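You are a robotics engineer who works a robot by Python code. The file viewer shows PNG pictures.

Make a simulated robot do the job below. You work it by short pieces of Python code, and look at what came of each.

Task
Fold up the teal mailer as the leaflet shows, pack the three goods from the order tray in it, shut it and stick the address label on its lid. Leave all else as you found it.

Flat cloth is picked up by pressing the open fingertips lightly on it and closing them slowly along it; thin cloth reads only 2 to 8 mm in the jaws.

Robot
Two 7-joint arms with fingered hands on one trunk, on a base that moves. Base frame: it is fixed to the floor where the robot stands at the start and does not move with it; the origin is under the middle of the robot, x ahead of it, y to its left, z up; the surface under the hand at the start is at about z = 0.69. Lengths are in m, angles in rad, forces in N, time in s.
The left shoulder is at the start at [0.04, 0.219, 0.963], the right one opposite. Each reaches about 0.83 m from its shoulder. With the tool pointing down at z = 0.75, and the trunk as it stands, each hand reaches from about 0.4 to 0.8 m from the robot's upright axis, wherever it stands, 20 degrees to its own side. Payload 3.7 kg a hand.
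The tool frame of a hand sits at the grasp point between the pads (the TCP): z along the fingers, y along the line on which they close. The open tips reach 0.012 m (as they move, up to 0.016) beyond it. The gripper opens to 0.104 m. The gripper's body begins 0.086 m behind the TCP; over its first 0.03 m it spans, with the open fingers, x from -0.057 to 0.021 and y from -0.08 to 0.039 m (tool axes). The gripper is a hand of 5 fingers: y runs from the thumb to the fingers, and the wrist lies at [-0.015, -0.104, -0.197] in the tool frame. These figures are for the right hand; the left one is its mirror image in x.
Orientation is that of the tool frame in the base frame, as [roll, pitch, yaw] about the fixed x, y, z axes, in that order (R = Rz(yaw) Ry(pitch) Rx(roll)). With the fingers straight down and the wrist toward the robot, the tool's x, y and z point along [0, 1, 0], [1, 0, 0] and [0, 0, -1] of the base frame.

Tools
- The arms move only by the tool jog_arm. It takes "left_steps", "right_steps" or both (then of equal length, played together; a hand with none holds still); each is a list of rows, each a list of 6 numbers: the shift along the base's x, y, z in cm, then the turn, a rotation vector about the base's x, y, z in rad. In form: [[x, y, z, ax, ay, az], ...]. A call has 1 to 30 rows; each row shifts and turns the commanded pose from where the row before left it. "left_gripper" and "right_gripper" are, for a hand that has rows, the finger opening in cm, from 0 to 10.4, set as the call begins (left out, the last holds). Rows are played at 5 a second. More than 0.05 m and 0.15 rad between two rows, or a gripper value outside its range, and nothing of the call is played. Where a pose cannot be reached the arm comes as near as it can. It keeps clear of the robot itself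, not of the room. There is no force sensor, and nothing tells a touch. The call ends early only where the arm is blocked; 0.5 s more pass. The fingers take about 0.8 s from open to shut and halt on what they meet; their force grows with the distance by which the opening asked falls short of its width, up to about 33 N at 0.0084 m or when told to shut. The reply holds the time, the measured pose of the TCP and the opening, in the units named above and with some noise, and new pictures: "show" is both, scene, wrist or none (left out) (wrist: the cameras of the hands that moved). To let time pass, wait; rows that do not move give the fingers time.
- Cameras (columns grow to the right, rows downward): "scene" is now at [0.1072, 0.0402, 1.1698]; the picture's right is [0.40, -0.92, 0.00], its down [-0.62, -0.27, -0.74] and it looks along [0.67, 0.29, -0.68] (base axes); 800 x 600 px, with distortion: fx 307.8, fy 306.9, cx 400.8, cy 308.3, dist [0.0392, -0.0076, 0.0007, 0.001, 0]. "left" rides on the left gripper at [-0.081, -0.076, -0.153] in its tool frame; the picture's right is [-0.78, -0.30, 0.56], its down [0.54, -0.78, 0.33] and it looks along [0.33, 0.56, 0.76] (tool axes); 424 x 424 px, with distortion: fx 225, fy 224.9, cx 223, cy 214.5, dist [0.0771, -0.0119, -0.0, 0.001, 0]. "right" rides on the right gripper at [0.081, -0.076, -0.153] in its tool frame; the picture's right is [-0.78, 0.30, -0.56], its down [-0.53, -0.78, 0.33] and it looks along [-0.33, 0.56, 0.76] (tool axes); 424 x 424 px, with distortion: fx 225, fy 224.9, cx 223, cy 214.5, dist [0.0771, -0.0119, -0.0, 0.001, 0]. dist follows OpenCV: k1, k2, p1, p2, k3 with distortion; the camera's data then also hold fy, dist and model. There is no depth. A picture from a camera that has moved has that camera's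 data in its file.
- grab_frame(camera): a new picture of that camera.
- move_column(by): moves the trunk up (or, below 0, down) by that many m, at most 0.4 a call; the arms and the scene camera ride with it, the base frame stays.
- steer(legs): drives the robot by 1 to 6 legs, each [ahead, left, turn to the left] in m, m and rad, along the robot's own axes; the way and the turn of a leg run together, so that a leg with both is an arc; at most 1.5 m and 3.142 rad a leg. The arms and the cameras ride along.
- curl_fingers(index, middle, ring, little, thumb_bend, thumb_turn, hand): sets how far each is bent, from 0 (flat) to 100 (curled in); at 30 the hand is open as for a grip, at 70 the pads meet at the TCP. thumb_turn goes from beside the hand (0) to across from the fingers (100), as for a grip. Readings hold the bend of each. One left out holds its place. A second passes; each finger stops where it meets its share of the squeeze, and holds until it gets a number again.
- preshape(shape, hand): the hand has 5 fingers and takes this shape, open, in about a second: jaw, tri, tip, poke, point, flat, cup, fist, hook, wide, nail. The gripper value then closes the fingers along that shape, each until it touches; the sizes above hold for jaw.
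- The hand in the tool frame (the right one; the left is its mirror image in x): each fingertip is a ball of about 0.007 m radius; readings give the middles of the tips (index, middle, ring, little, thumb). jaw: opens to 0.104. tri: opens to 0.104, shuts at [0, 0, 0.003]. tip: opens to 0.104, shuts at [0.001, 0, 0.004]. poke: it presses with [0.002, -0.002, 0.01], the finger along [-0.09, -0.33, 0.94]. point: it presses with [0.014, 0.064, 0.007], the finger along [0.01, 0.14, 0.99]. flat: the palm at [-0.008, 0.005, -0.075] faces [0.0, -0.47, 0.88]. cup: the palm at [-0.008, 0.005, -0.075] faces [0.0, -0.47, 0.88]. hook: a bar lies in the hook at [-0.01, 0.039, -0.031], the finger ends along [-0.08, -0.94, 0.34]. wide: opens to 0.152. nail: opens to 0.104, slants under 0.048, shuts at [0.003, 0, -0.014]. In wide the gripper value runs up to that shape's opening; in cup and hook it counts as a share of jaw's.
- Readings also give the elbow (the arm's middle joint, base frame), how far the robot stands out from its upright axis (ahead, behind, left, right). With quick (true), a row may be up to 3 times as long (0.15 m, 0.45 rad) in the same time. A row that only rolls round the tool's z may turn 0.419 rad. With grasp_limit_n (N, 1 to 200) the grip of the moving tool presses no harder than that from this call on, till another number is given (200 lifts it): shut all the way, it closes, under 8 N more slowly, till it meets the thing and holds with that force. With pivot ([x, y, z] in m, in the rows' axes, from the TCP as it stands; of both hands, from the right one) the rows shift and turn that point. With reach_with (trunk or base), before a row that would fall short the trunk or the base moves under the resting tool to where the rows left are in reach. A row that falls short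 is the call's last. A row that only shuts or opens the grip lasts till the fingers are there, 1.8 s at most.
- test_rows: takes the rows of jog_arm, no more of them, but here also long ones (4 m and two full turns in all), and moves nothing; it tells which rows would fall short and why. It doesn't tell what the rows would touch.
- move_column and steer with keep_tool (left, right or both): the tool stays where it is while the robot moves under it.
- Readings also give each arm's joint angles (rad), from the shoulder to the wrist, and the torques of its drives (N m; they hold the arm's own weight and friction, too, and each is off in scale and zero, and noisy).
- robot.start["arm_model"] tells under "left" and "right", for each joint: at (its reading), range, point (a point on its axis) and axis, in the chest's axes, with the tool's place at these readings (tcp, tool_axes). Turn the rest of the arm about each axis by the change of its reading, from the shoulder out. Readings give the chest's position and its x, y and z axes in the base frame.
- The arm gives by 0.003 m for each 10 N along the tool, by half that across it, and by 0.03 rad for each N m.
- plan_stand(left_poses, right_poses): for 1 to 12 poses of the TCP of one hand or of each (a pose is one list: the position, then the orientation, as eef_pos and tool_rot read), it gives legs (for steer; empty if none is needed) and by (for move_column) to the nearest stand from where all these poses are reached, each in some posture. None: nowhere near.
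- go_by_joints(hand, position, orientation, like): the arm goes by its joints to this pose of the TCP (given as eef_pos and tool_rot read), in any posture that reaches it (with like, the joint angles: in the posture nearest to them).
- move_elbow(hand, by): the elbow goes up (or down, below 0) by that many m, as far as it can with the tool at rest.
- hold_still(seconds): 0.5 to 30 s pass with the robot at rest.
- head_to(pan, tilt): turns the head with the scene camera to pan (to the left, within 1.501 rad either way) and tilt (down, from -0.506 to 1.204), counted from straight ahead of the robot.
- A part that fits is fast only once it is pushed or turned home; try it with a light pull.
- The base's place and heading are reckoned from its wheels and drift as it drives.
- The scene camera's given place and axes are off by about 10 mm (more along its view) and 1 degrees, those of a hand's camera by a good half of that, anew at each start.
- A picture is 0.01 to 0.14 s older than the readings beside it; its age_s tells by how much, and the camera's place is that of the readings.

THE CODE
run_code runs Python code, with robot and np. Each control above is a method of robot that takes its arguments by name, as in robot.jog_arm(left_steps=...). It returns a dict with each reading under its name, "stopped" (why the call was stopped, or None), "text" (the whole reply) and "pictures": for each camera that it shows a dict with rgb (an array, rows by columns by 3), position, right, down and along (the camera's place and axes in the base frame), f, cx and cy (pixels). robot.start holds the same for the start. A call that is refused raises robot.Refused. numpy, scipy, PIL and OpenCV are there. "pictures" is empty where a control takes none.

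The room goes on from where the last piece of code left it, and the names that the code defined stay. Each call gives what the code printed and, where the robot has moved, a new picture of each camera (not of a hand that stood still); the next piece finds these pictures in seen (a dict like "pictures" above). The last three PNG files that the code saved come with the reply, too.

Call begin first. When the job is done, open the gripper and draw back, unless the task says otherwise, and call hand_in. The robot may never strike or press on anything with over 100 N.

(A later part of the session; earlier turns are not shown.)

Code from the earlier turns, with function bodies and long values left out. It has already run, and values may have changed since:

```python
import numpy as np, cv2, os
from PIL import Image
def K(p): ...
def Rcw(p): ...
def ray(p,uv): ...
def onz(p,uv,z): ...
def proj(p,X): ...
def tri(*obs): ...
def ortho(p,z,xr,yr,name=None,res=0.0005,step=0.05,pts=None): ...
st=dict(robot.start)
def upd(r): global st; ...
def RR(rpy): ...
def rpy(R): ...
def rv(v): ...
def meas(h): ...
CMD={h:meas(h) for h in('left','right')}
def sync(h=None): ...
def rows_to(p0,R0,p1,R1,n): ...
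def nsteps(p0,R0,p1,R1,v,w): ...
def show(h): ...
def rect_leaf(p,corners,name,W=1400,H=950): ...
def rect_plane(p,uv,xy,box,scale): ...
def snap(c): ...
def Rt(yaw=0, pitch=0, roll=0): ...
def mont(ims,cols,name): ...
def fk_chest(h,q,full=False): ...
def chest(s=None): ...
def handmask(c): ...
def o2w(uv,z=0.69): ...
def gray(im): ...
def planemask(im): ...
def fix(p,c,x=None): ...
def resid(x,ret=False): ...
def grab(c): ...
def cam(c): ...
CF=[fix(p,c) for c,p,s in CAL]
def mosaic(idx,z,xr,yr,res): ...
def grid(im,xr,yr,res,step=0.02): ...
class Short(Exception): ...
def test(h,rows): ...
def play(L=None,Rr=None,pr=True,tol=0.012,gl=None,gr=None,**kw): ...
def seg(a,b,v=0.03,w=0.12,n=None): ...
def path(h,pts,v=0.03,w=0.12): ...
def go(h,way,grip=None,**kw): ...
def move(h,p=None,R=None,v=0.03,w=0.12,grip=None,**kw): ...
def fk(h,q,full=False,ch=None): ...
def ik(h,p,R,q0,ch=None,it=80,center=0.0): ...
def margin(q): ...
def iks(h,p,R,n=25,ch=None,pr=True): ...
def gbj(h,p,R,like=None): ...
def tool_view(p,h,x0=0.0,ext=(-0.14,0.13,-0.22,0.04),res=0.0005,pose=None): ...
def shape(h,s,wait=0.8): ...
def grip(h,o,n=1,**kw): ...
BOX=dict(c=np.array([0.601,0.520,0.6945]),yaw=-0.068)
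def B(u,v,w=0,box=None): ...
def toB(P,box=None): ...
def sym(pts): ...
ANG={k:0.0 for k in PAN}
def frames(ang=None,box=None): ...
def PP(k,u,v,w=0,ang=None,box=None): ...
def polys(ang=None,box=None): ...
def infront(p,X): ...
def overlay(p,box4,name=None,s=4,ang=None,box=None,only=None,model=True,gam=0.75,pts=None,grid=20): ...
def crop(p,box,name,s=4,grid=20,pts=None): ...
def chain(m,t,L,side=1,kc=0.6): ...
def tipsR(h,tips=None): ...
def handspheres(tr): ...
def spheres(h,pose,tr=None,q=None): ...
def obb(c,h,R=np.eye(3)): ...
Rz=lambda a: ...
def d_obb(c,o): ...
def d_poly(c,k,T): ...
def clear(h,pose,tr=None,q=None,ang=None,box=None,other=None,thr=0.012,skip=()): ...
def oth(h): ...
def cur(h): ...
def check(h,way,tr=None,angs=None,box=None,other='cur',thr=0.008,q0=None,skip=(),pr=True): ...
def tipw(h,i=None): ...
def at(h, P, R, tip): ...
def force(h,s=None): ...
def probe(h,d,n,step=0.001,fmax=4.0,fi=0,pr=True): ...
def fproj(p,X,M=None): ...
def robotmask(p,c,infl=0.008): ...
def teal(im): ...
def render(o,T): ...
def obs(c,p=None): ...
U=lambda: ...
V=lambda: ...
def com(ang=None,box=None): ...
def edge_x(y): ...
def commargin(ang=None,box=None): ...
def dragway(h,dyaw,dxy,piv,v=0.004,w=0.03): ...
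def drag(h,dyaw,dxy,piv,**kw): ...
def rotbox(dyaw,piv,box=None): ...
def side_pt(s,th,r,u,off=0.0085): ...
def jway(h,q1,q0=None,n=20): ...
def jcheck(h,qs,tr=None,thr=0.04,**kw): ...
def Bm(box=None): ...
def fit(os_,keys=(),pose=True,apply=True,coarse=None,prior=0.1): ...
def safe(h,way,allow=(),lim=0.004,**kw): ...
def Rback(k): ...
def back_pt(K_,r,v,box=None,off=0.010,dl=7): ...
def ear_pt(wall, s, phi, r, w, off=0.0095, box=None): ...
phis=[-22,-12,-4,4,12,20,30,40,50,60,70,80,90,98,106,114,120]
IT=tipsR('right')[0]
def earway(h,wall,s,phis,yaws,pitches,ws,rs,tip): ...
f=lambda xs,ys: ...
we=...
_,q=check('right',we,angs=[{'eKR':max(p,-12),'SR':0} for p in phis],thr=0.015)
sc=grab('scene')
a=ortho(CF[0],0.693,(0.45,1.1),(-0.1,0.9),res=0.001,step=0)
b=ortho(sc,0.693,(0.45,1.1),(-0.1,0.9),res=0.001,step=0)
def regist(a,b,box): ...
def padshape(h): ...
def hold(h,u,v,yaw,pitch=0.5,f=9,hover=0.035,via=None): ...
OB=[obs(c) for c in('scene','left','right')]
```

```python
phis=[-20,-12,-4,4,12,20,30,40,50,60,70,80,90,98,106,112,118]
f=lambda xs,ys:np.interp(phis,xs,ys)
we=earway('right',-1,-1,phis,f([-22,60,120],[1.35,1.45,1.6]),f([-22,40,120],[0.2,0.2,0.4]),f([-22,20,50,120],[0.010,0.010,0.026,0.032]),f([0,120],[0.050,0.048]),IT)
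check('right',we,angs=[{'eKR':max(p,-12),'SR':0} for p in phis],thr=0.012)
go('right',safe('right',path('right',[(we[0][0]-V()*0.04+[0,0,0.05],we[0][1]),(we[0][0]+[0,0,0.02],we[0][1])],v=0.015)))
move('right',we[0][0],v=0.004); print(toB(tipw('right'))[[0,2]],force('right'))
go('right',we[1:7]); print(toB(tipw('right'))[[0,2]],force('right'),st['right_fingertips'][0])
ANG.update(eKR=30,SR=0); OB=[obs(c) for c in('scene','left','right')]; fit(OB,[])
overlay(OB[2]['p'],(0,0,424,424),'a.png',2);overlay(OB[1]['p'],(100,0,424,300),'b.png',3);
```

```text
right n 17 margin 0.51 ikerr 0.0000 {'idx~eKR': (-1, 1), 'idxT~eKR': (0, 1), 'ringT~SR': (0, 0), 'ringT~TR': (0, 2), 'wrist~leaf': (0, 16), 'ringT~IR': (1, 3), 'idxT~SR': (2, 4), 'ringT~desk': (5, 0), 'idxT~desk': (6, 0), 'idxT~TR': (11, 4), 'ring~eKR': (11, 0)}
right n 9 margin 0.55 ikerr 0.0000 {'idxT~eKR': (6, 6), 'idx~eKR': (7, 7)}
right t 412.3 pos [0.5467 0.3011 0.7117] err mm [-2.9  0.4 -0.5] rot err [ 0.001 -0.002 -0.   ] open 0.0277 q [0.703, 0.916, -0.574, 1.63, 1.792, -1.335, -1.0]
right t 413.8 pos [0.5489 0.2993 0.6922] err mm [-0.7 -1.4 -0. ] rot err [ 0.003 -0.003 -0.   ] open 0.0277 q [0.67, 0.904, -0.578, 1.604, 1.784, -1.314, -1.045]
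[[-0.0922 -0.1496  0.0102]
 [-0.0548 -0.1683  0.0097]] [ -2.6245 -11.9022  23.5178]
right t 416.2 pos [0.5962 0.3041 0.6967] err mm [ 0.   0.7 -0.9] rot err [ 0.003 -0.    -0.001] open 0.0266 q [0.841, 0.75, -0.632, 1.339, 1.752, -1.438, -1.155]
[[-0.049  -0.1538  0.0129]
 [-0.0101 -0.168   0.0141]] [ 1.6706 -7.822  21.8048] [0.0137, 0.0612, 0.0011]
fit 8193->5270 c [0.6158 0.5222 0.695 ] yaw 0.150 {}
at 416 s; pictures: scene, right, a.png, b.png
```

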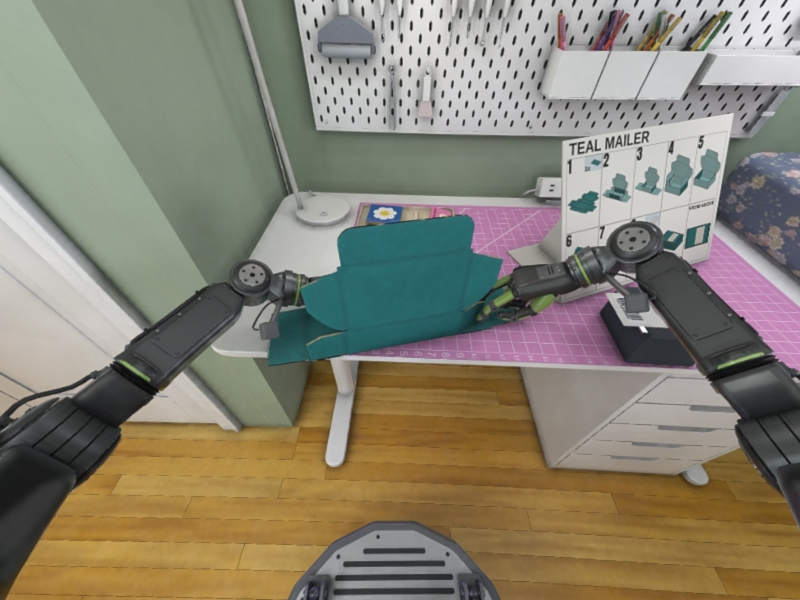

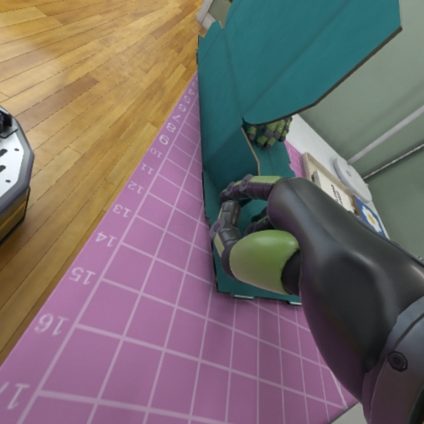

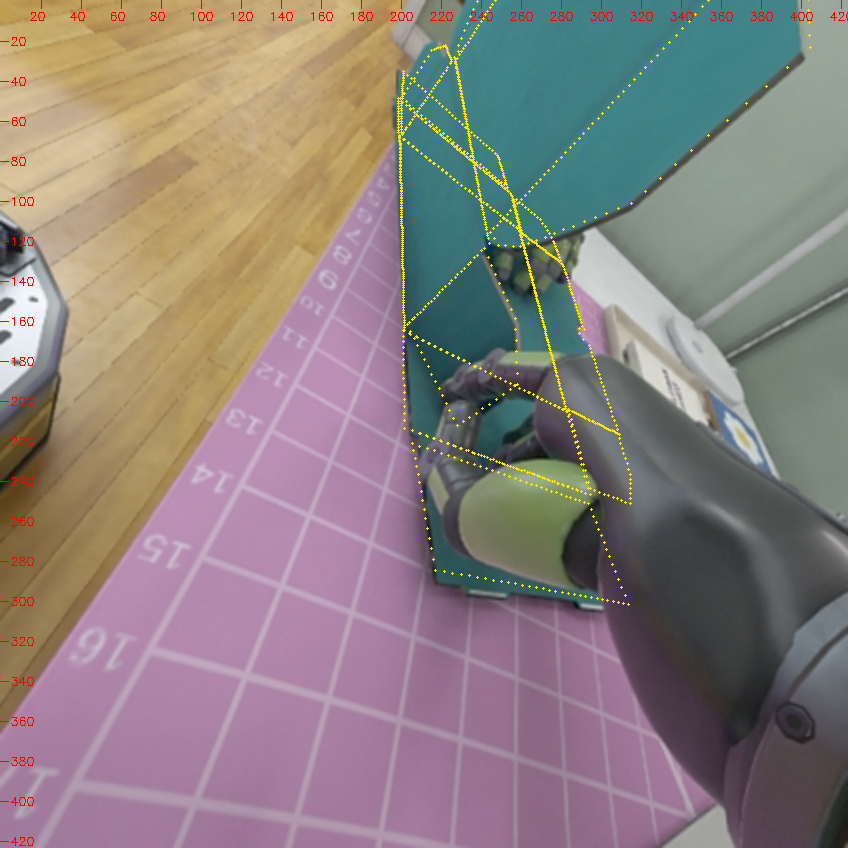

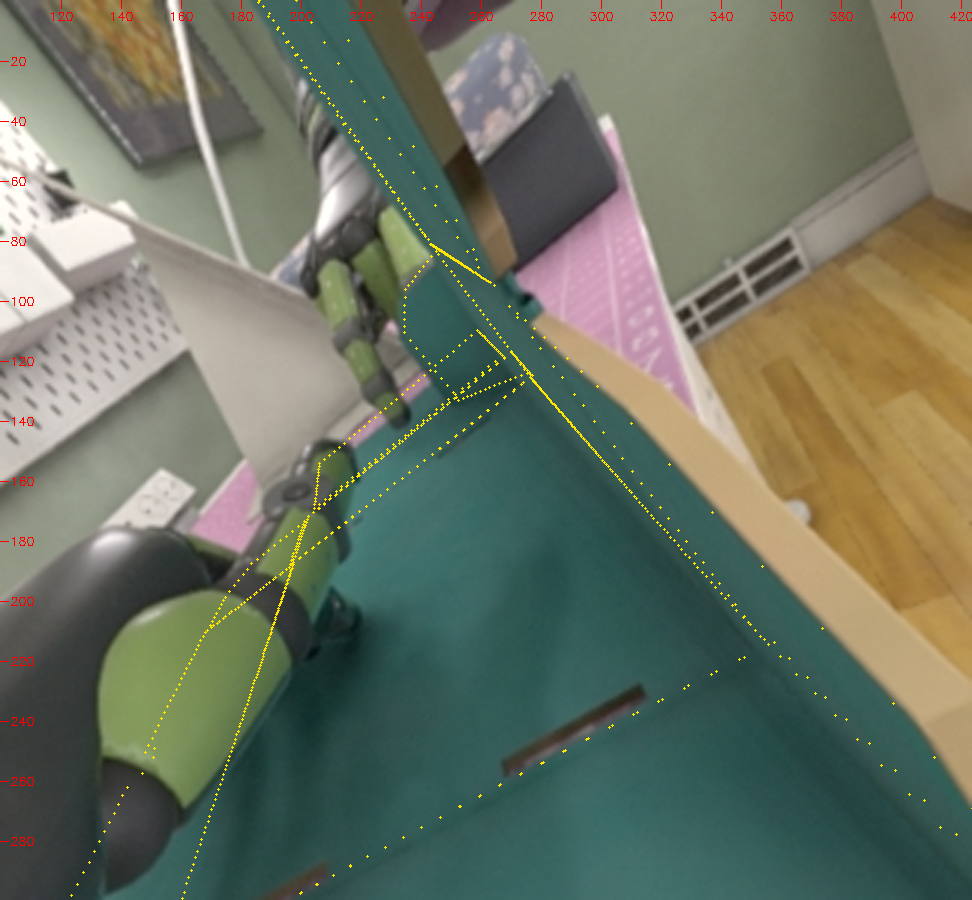

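```python
phis=[40,50,60,70,80,90,98,106,112,118]
we=earway('right',-1,-1,phis,f([30,120],[1.41,1.47]),f([40,120],[0.2,0.38]),f([20,50,120],[0.010,0.026,0.032]),f([0,120],[0.050,0.048]),IT)
safe('right',we,allow=('idx*eKR',),angs=[{'eKR':p,'SR':0} for p in phis],thr=0.02)
go('right',we); print(toB(tipw('right'))[[0,2]],force('right'),st['right_fingertips'][0],force('left'))
ANG.update(eKR=118); pl=grab('left'); pr_=grab('right'); overlay(pl,(140,20,330,220),'a.png',5);overlay(pr_,(120,40,380,300),'b.png',4)
go('right',we[2:-1][::-1]); move('right',CMD['right'][0]-V()*0.05+[0,0,0.04]); ANG.update(eKR=85,SR=12)
OB=[obs(c) for c in('scene','left','right')]; fit(OB,['SR'])
overlay(OB[2]['p'],(100,40,380,320),'c.png',4);
```

```text
right n 10 margin 0.56 ikerr 0.0000 {'idxT~eKR': (2, 0), 'idx~eKR': (4, 0), 'idxT~SR': (10, 0), 'ringT~SR': (12, 0), 'ringT~TR': (13, 0), 'idxT~desk': (15, 0), 'ringT~IR': (16, 0), 'ringT~desk': (16, 0), 'ring~eKR': (17, 0), 'ringT~eKR': (17, 0), 'fore~label': (20, 9), 'idxT~TR': (20, 0), 'idxT~base': (20, 6)}
right t 419.5 pos [0.6187 0.3708 0.7025] err mm [-0.3  1.1 -0.8] rot err [-0.001  0.    -0.006] open 0.0266 q [0.862, 0.609, -0.634, 1.243, 1.826, -1.391, -1.218]
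[[-0.0172 -0.0908  0.0304]
 [ 0.0212 -0.1036  0.0298]] [ 0.3597 -9.5882 21.7895] [0.0127, 0.0624, -0.0001] [-0.1988  5.848   9.3431]
right t 421.4 pos [0.6136 0.3186 0.7071] err mm [-0.6 -0.6  0.8] rot err [0.001 0.004 0.002] open 0.027 q [0.897, 0.691, -0.648, 1.255, 1.772, -1.454, -1.185]
right t 422.6 pos [0.618  0.2685 0.7436] err mm [-3.7 -1.3 -2.7] rot err [0.003 0.004 0.004] open 0.027 q [0.99, 0.731, -0.613, 1.141, 1.808, -1.585, -1.239]
fit 8155->6171 c [0.6144 0.5191 0.695 ] yaw 0.147 {'SR': 5.4}
at 423 s; pictures: scene, right, left, a.png, b.png, c.png
```

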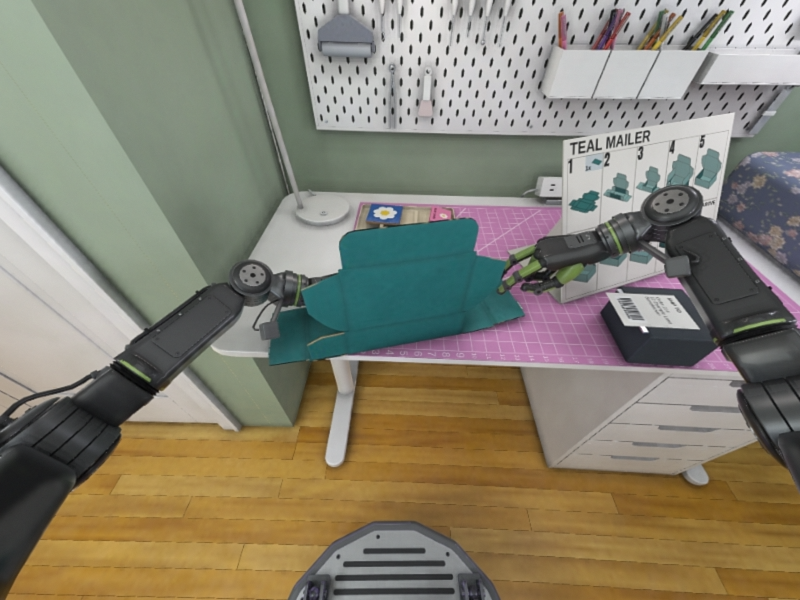

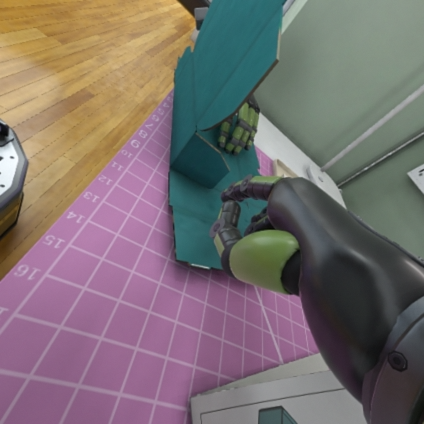

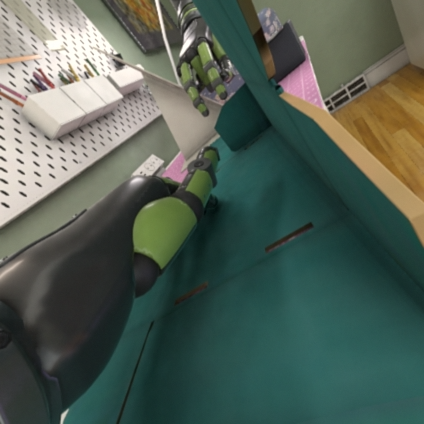

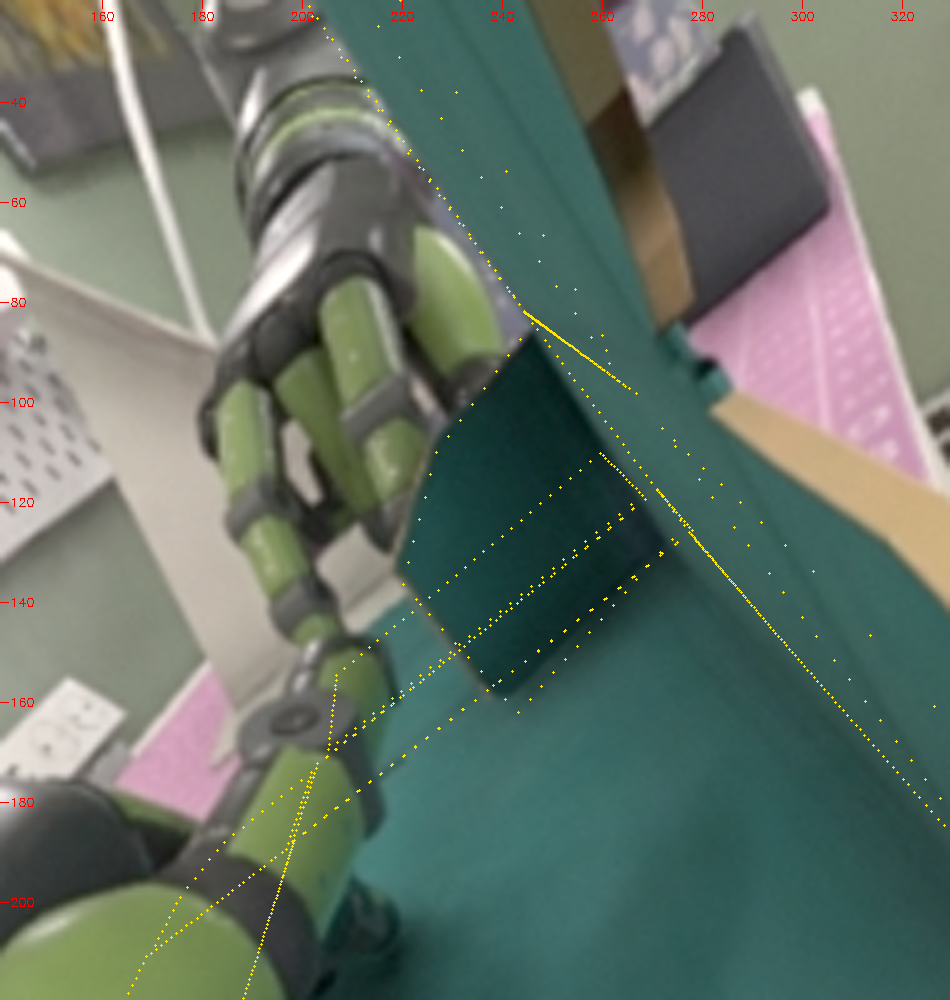

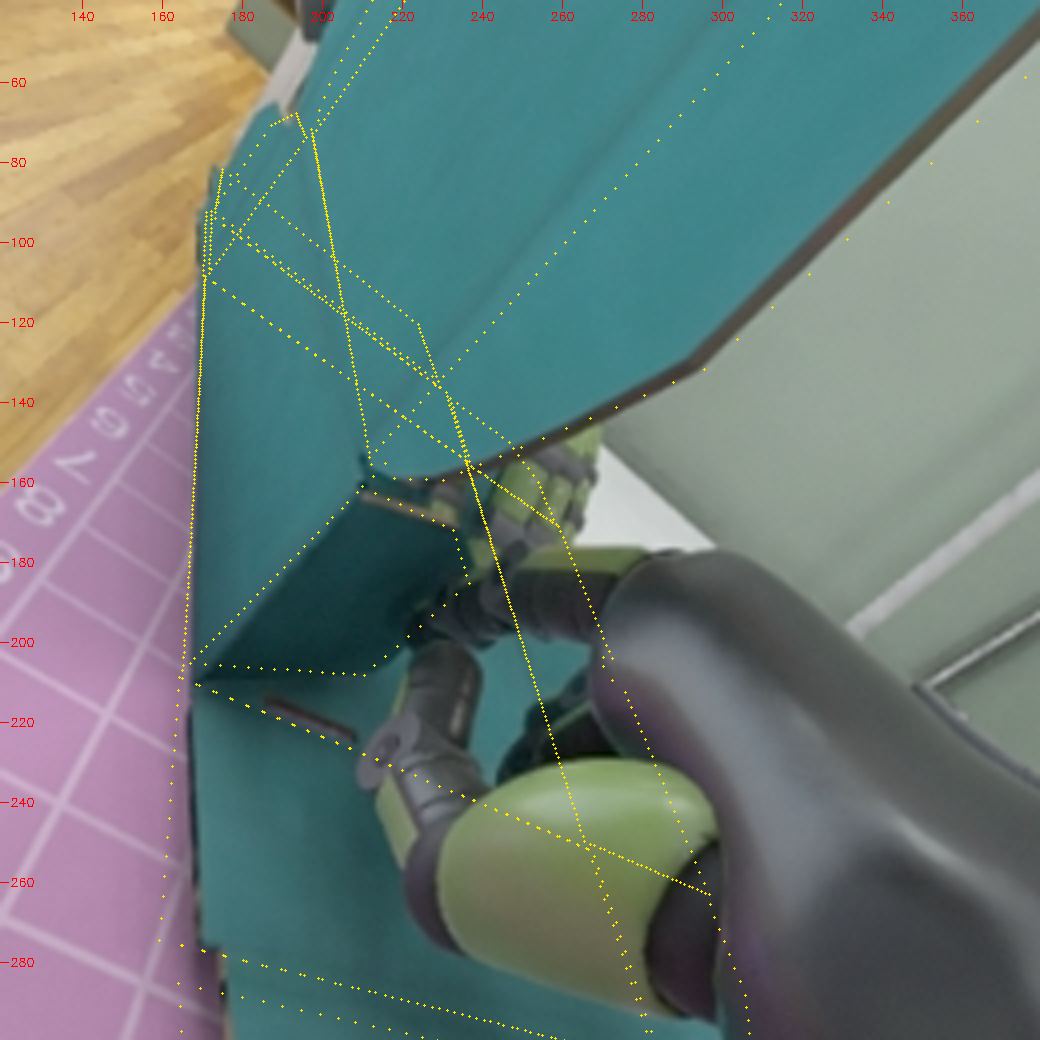

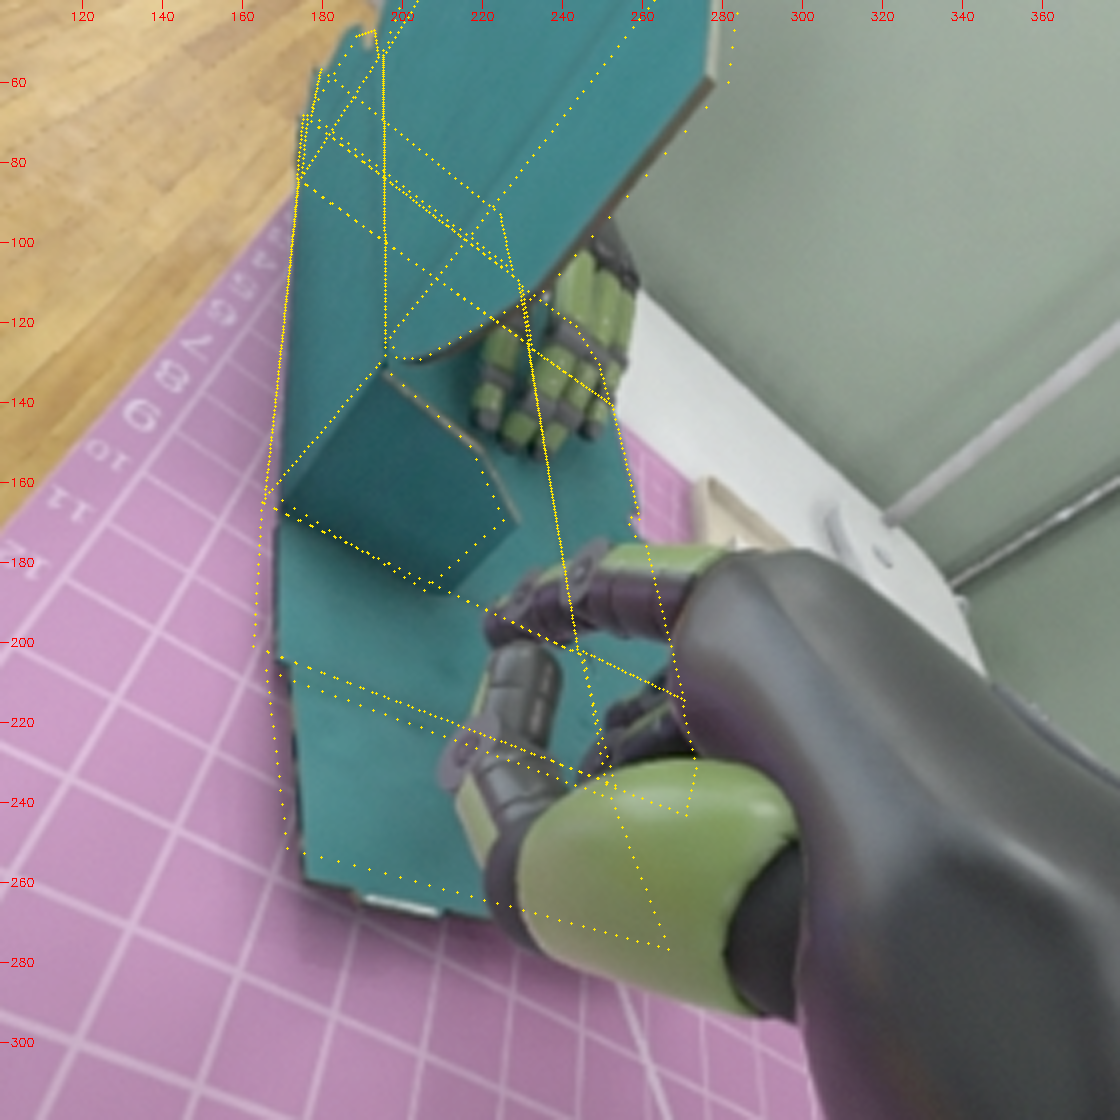

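```python
ANG.update(K=91,lid=-2,eKR=87,SR=4,IR=8)
move('left',CMD['left'][0]+[0,0,0.014],v=0.003,pr=False); 
go('left',safe('left',path('left',[(CMD['left'][0]+V()*0.06+U()*0.01+[0,0,0.02],CMD['left'][1]),(CMD['left'][0]+V()*0.20+[0,0,0.06],Rt(-1.25,0.3))],v=0.02))); sync('left')
padshape('right'); shape('left','point')
OB=[obs(c) for c in('scene','left','right')]; fit(OB,['SR','lid','eKL'],coarse=True)
hold('right',0.028,0.0,1.5,0.42,10,hover=0.04,via=[at('right',B(0.035,-0.15,0.07),Rt(1.45,0.35),tipsR('right')[0])])
OB=[obs(c) for c in('scene','left','right')]; fit(OB,['SR','lid','eKL'])
overlay(OB[1]['p'],(100,0,424,424),'a.png',3);
```

```text
left n 12 margin 0.78 ikerr 0.0000 {}
left t 427.5 pos [0.6008 0.776  0.7429] err mm [-1.7 -2.4 -1.2] rot err [-0.002 -0.    -0.007] open 0.0459 q [0.82, 1.065, -0.738, 1.606, 1.976, -1.105, -0.965]
fit 5172->3168 c [0.6169 0.5242 0.695 ] yaw 0.169 {'SR': 2.0, 'lid': -3.5, 'eKL': -0.0}
right n 11 margin 0.44 ikerr 0.0000 {'flange~leaf': (2, 3), 'cam~dR': (2, 10), 'wrist~leaf': (5, 5)}
Traceback (most recent call last):
  File "code68", line 7, in <module>
    hold('right',0.028,0.0,1.5,0.42,10,hover=0.04,via=[at('right',B(0.035,-0.15,0.07),Rt(1.45,0.35),tipsR('right')[0])])
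    ~~~~^^^^^^^^^^^^^^^^^^^^^^^^^^^^^^^^^^^^^^^^^^^^^^^^^^^^^^^^^^^^^^^^^^^^^^^^^^^^^^^^^^^^^^^^^^^^^^^^^^^^^^^^^^^^^^^^
  File "code65", line 6, in hold
    go(h,safe(h,path(h,(via or [])+[(hl[0]+[0,0,hover],R)],v=0.025)),pr=False)
         ~~~~^^^^^^^^^^^^^^^^^^^^^^^^^^^^^^^^^^^^^^^^^^^^^^^^^^^^^^^
  File "code54", line 5, in safe
    if bad: raise Short('collision predicted %s'%bad)
            ^^^^^^^^^^^^^^^^^^^^^^^^^^^^^^^^^^^^^^^^^
Short: collision predicted {'flange~leaf': 2, 'cam~dR': 2}
at 433 s; pictures: scene, right, left
```

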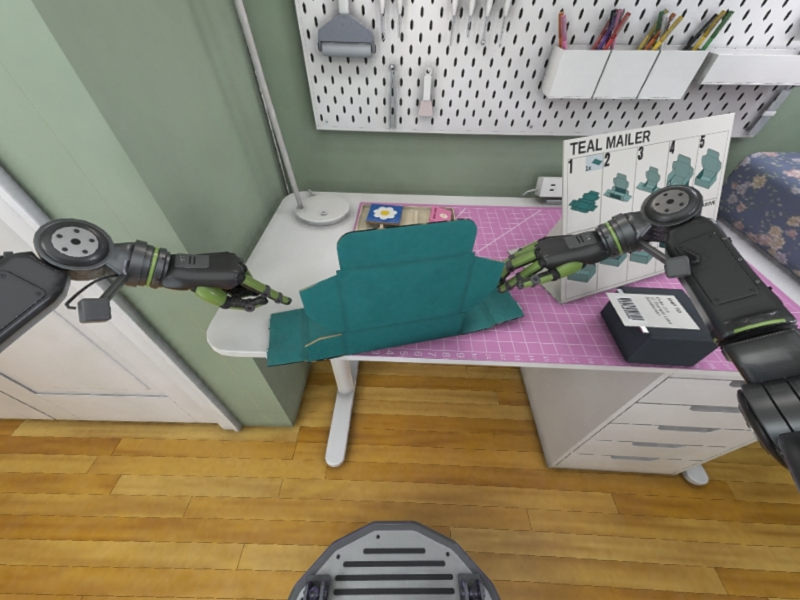

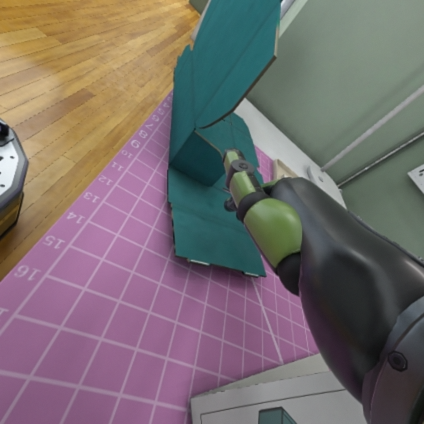

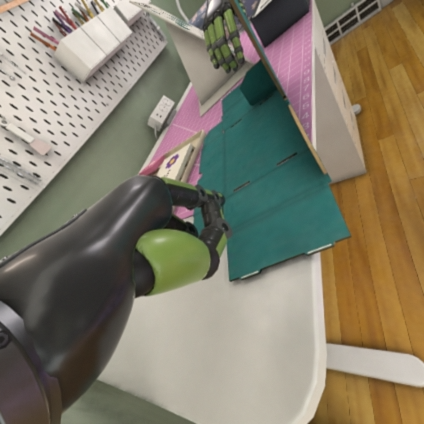

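```python
T0=tipsR('right')[0]
vias=[at('right',B(0.012,-0.11,0.075),Rt(1.42,0.33),T0),at('right',B(0.03,-0.04,0.05),Rt(1.58,0.45),T0)]
hl=at('right',B(0.028,0.0,0.03),Rt(1.65,0.5),T0)
check('right',path('right',vias+[hl,(hl[0]-[0,0,0.025],hl[1])],v=0.015),thr=0.015);
```

```text
right n 19 margin 0.45 ikerr 0.0000 {'midT~base': (-4, 18), 'idxT~base': (-3, 18), 'ringT~base': (0, 18), 'midT~desk': (0, 18), 'idxT~desk': (1, 18), 'ringT~F': (2, 18), 'ringT~desk': (4, 18), 'wrist~leaf': (4, 11), 'thb~eKR': (6, 18), 'idx~base': (9, 18), 'mid~base': (10, 18), 'ring~base': (12, 18), 'idx~desk': (14, 18), 'ring~F': (14, 18), 'mid~desk': (15, 18), 'litT~F': (15, 18), 'midT~F': (15, 18)}
at 433 s; pictures: none, as the robot has not moved
```

```python
vias=[at('right',B(0.012,-0.11,0.075),Rt(1.40,0.33),T0),at('right',B(0.03,-0.03,0.05),Rt(1.54,0.46),T0)]
hold('right',0.030,0.005,1.65,0.48,9,hover=0.022,via=vias)
OB=[obs(c) for c in('scene','left','right')]; fit(OB,['lid','eKL'])
LT=tipsR('left')[0]
phis=[-14,-4,4,12,20,30,40,50,60,70,80,90,98,106,112,118]
y0=BOX['yaw']
wl=earway('left',-1,1,phis,y0+f([-14,40,120],[-0.95,-1.3,-1.55]),f([40,120],[0.25,0.38]),f([0,120],[0.030,0.032]),f([0,120],[0.050,0.048]),LT)
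check('left',wl,angs=[{'eKL':max(p,0)} for p in phis],thr=0.015)
app=path('left',[at('left',B(-0.07,0.24,0.085),wl[0][1],LT),(wl[0][0]+V()*0.04-U()*0.01+[0,0,0.015],wl[0][1]),wl[0]],v=0.015); check('left',app,thr=0.015);
```

```text
right n 10 margin 0.47 ikerr 0.0000 {}
hold [ 1.7 -1.1 -9.6] [[30.4, 4.4, 8.8], [47.0, 3.5, 7.3], [62.8, -0.2, 10.2]]
fit 8706->5995 c [0.6142 0.5243 0.695 ] yaw 0.168 {'lid': -2.3, 'eKL': -1.3}
left n 16 margin 0.09 ikerr 0.0000 {'idxT~eKL': (-1, 4), 'idx~eKL': (0, 2)}
left n 17 margin 0.06 ikerr 0.0000 {'idxT~eKL': (10, 16), 'idx~eKL': (11, 16)}
at 446 s; pictures: scene, right
```

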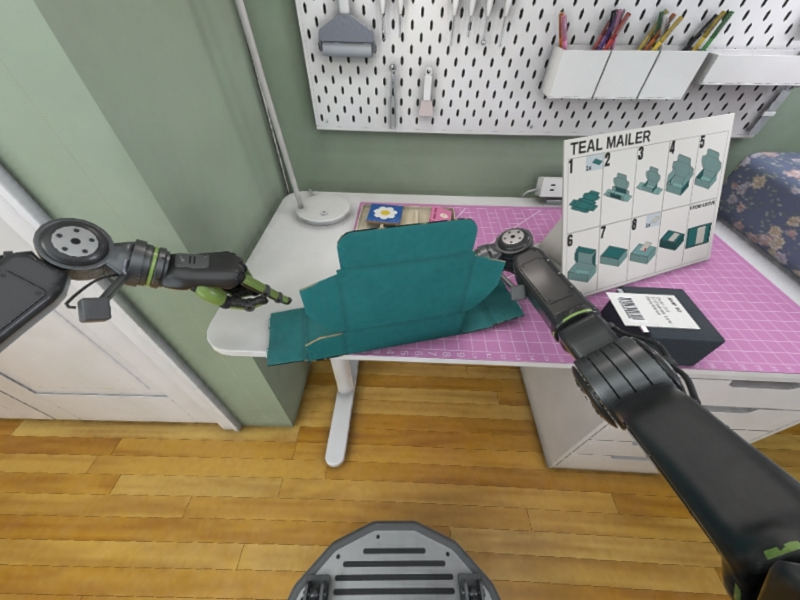

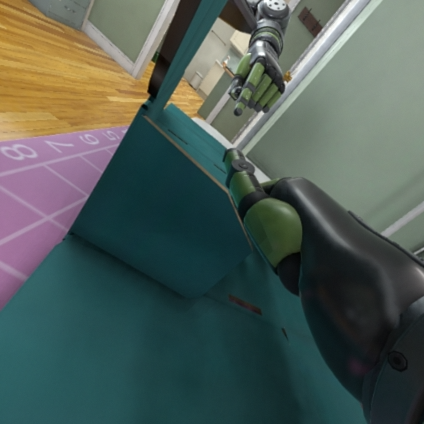

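```python
wl=earway('left',-1,1,phis,y0+f([-14,40,120],[-1.25,-1.4,-1.55]),f([40,120],[0.25,0.38]),f([0,120],[0.030,0.032]),f([0,120],[0.050,0.048]),LT)
app=path('left',[at('left',B(-0.07,0.24,0.085),wl[0][1],LT),(wl[0][0]+V()*0.04-U()*0.005+[0,0,0.015],wl[0][1]),wl[0]],v=0.015)
go('left',safe('left',app)); safe('left',wl,allow=('idx*eKL',),angs=[{'eKL':max(p,0)} for p in phis])
go('left',wl[1:]); print(force('left'),force('right'),st['left_fingertips'][0],toB(tipw('left',0)))
ANG.update(eKL=118); overlay(grab('left'),(60,40,340,320),'a.png',4)
go('left',wl[8:-1][::-1]); move('left',CMD['left'][0]+V()*0.05+[0,0,0.04]); ANG.update(eKL=85)
OB=[obs(c) for c in('scene','left','right')]; fit(OB,['lid'])
overlay(OB[1]['p'],(60,40,340,320),'b.png',4);overlay(OB[2]['p'],(60,40,340,320),'c.png',4);
```

```text
left n 16 margin 0.30 ikerr 0.0000 {}
left t 449.6 pos [0.4881 0.7165 0.7157] err mm [0.6 0.5 2.4] rot err [0.002 0.003 0.003] open 0.0002 q [0.578, 1.3, -0.789, 2.217, 1.527, -0.689, -0.328]
left n 16 margin 0.30 ikerr 0.0000 {'idx~eKL': (-1, 2), 'idxT~eKL': (-1, 4)}
left t 453.2 pos [0.5839 0.67   0.7093] err mm [1.2 1.8 1.3] rot err [ 0.002 -0.001  0.005] open 0.0002 q [0.754, 0.862, -0.768, 1.677, 1.845, -1.014, -0.925]
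[-1.2517  9.899  21.5739] [ 5.3822 -3.3171 12.7083] [-0.0134, 0.0634, 0.0011] [-0.0173  0.0889  0.0365]
left t 455.1 pos [0.5601 0.7159 0.7131] err mm [1.1 1.7 0.7] rot err [-0.002 -0.002  0.002] open 0.096 q [0.714, 1.047, -0.768, 1.833, 1.806, -0.948, -0.787]
left t 456.2 pos [0.5528 0.7643 0.7527] err mm [2.1 0.8 0.3] rot err [-0.002 -0.002  0.002] open 0.096 q [0.71, 1.173, -0.67, 1.826, 1.965, -1.042, -0.866]
fit 12719->5730 c [0.6185 0.5299 0.695 ] yaw 0.156 {'lid': -4.2}
at 456 s; pictures: scene, left, a.png, b.png, c.png
```

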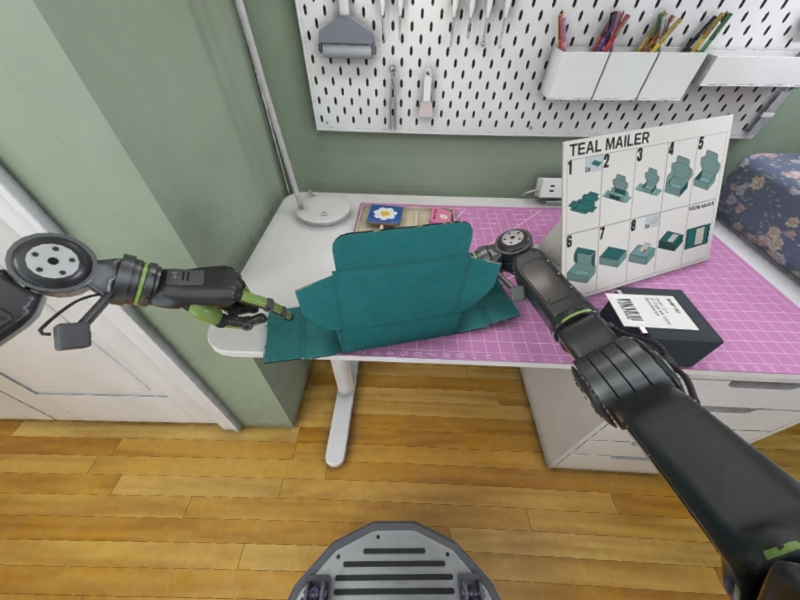

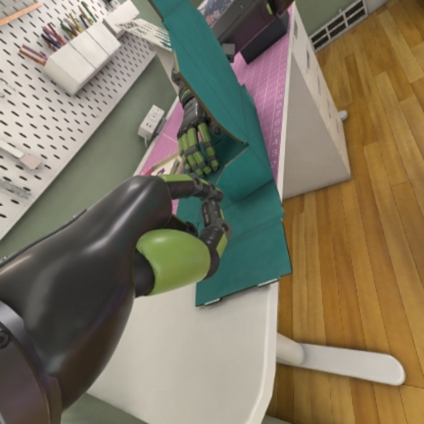

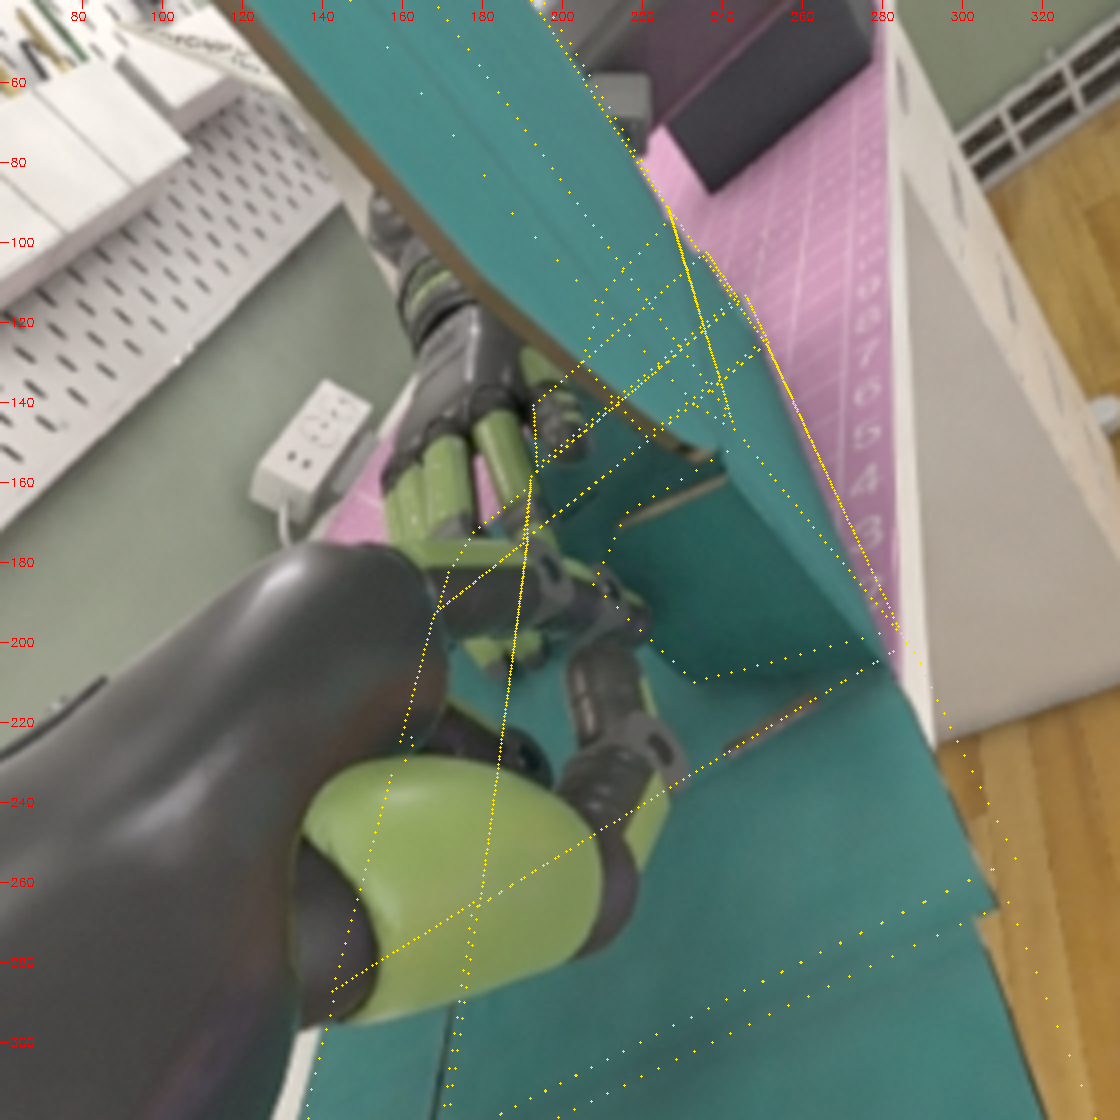

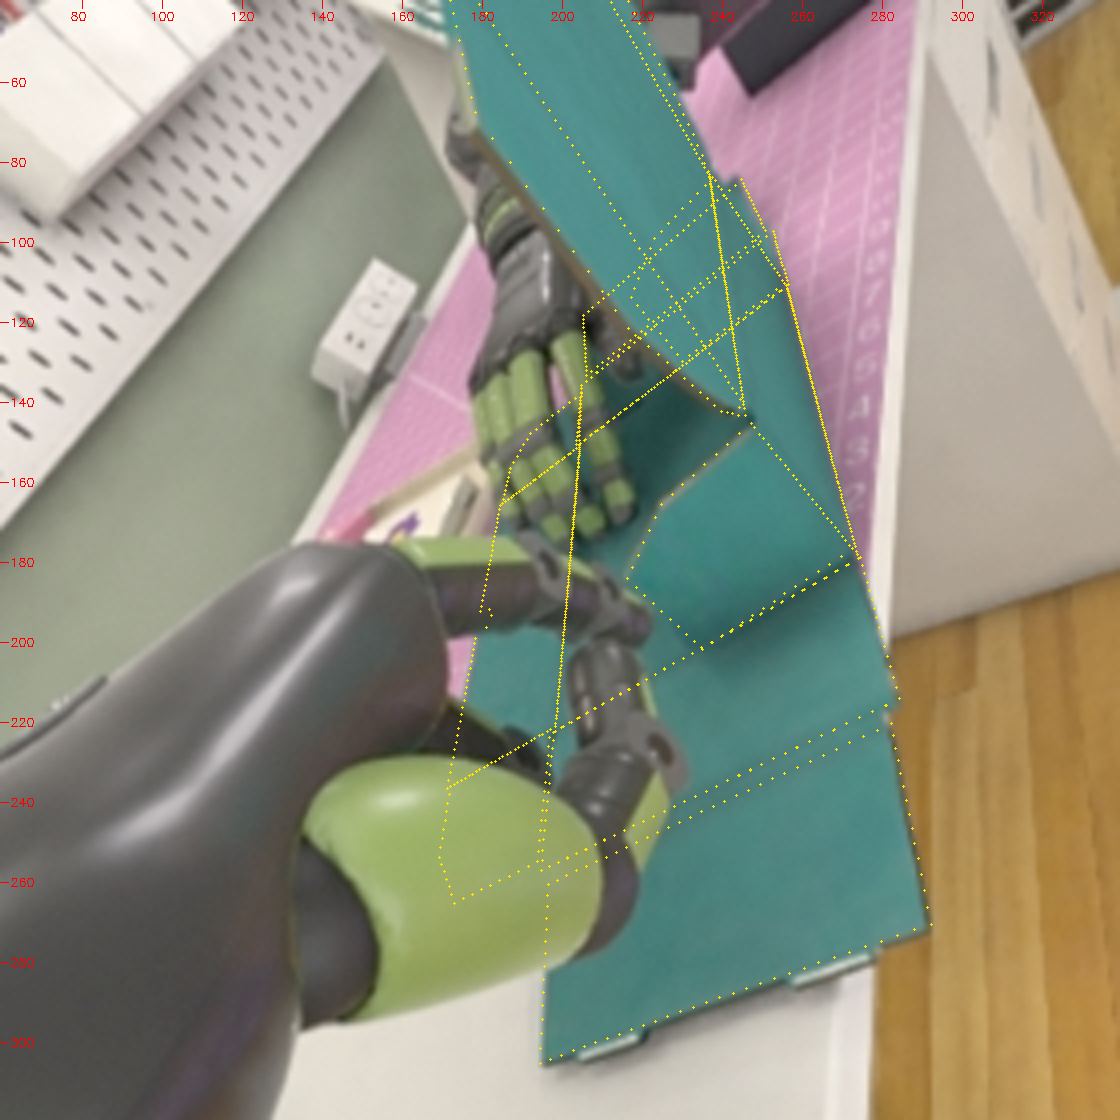

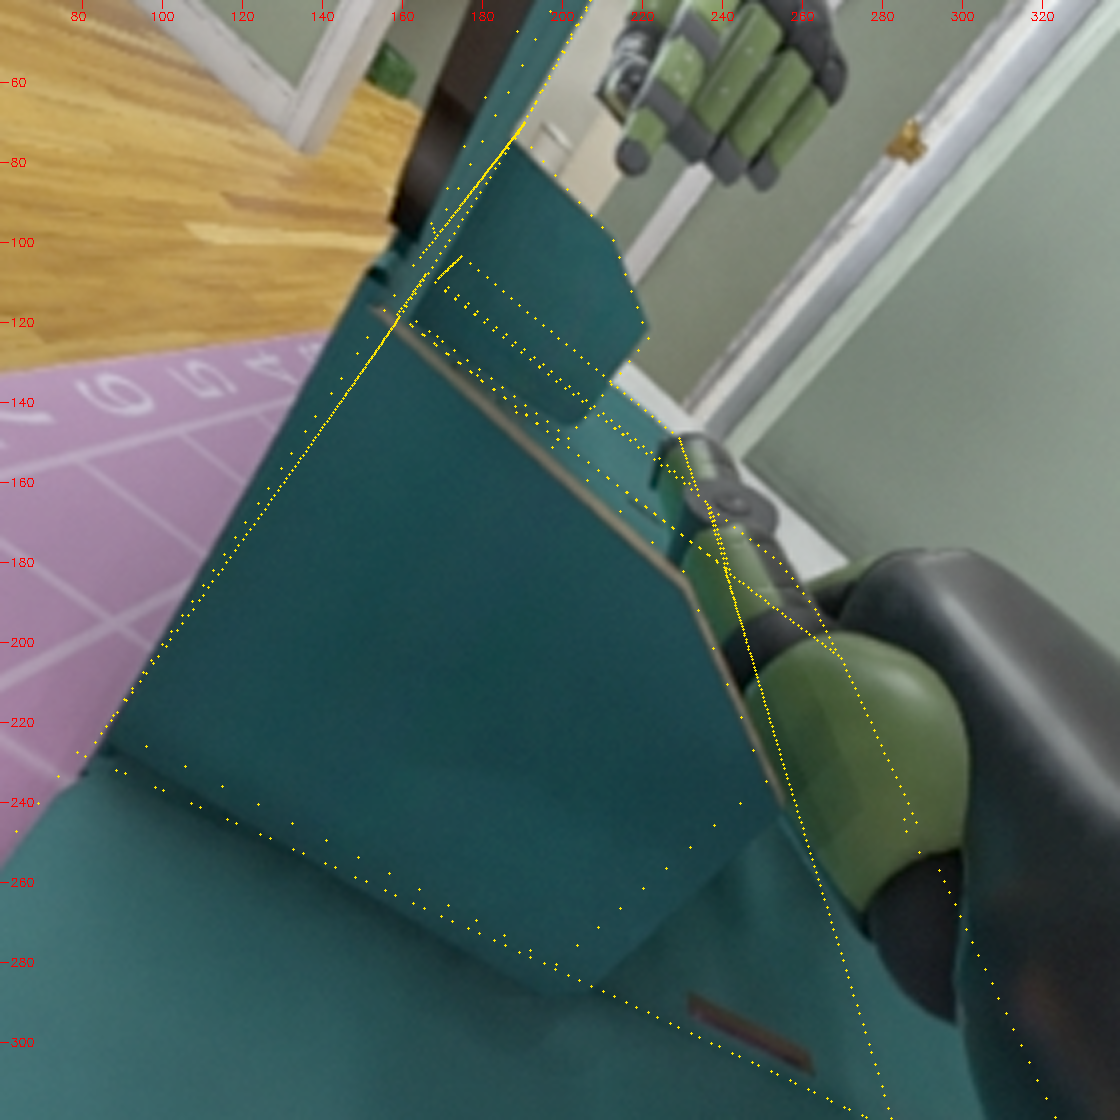

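```python
ANG.update(eKL=83,eKR=83,K=89,lid=-2)
move('right',CMD['right'][0]+[0,0,0.014],v=0.003,pr=False)
T0=tipsR('right')[0]
go('right',safe('right',path('right',[at('right',B(0.032,-0.03,0.05),Rt(1.54,0.46),T0),at('right',B(0.012,-0.11,0.08),Rt(1.40,0.33),T0),at('right',B(-0.03,-0.22,0.16),Rt(1.1,0.15),T0)],v=0.02),lim=0.002)); sync('right')
move('left',[0.50,0.82,0.90],Rt(-1.0,0.1))
r=upd(robot.move_column(by=0.14)); sync()
shape('right','jaw'); shape('left','jaw'); grip('right',5.0,3); grip('left',5.0,3)
OB=[obs(c) for c in('scene','left','right')]; fit(OB,['lid','SR','tuck'],coarse=True)
overlay(OB[0]['p'],(260,220,540,440),'a.png',4)
def tuckpose(v,box=None,flip=False,depth=0.027,ang=None):
    b=box or BOX; P=PP('tuck',-0.318+depth,v,-0.0015,ang,b); return (P,Rt(b['yaw']-(np.pi if flip else 0)))
G1=tuckpose(0.0); print(G1[0],st['right_eef_pos'])
B90=dict(c=np.array([0.552,0.57,0.695]),yaw=1.62); B180=dict(c=np.array([0.565,0.53,0.695]),yaw=np.pi-0.078)
for h,g in(('right',G1),('right',tuckpose(0,B90)),('left',tuckpose(0,B90,True)),('left',tuckpose(0,B180,True))):
    q,e=ik(h,g[0]+[0,0,0.06],g[1],st[h+'_joint angles'],center=0.3); print(h,g[0],np.round(q,2),round(e,4),round(margin(q),2))
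```

```text
right n 16 margin 0.54 ikerr 0.0000 {}
right t 461.8 pos [0.6071 0.2496 0.8505] err mm [-0.2 -1.8  1. ] rot err [-0.002 -0.001  0.001] open 0.0455 q [1.108, 0.887, -0.588, 1.438, 1.721, -1.529, -0.716]
left t 463.6 pos [0.5012 0.8245 0.902 ] err mm [1.2 4.5 2. ] rot err [ 0.    -0.001  0.006] open 0.096 q [1.018, 1.384, -0.522, 2.004, 1.937, -1.356, -0.309]
fit 8383->7220 c [0.6215 0.5308 0.695 ] yaw 0.141 {'lid': -0.6, 'SR': 2.7, 'tuck': -2.7}
[0.5466 0.5202 0.9185] [0.6069, 0.2519, 0.9898]
right [0.5466 0.5202 0.9185] [ 1.85  0.43 -1.63  1.99  1.19 -1.4   1.43] 0.0 0.52
right [0.5557 0.4945 0.9185] [ 1.47  0.52 -1.19  1.57  1.86 -1.38 -0.62] 0.0 0.63
left [0.5557 0.4945 0.9185] [ 1.49  0.4  -1.23  1.59  1.69 -1.26 -0.3 ] 0.0 0.74
left [0.6404 0.5241 0.9185] [ 1.77  0.31 -1.61  1.61  1.14 -1.41  1.32] 0.0 0.6
at 474 s; pictures: scene, right, left, a.png
```

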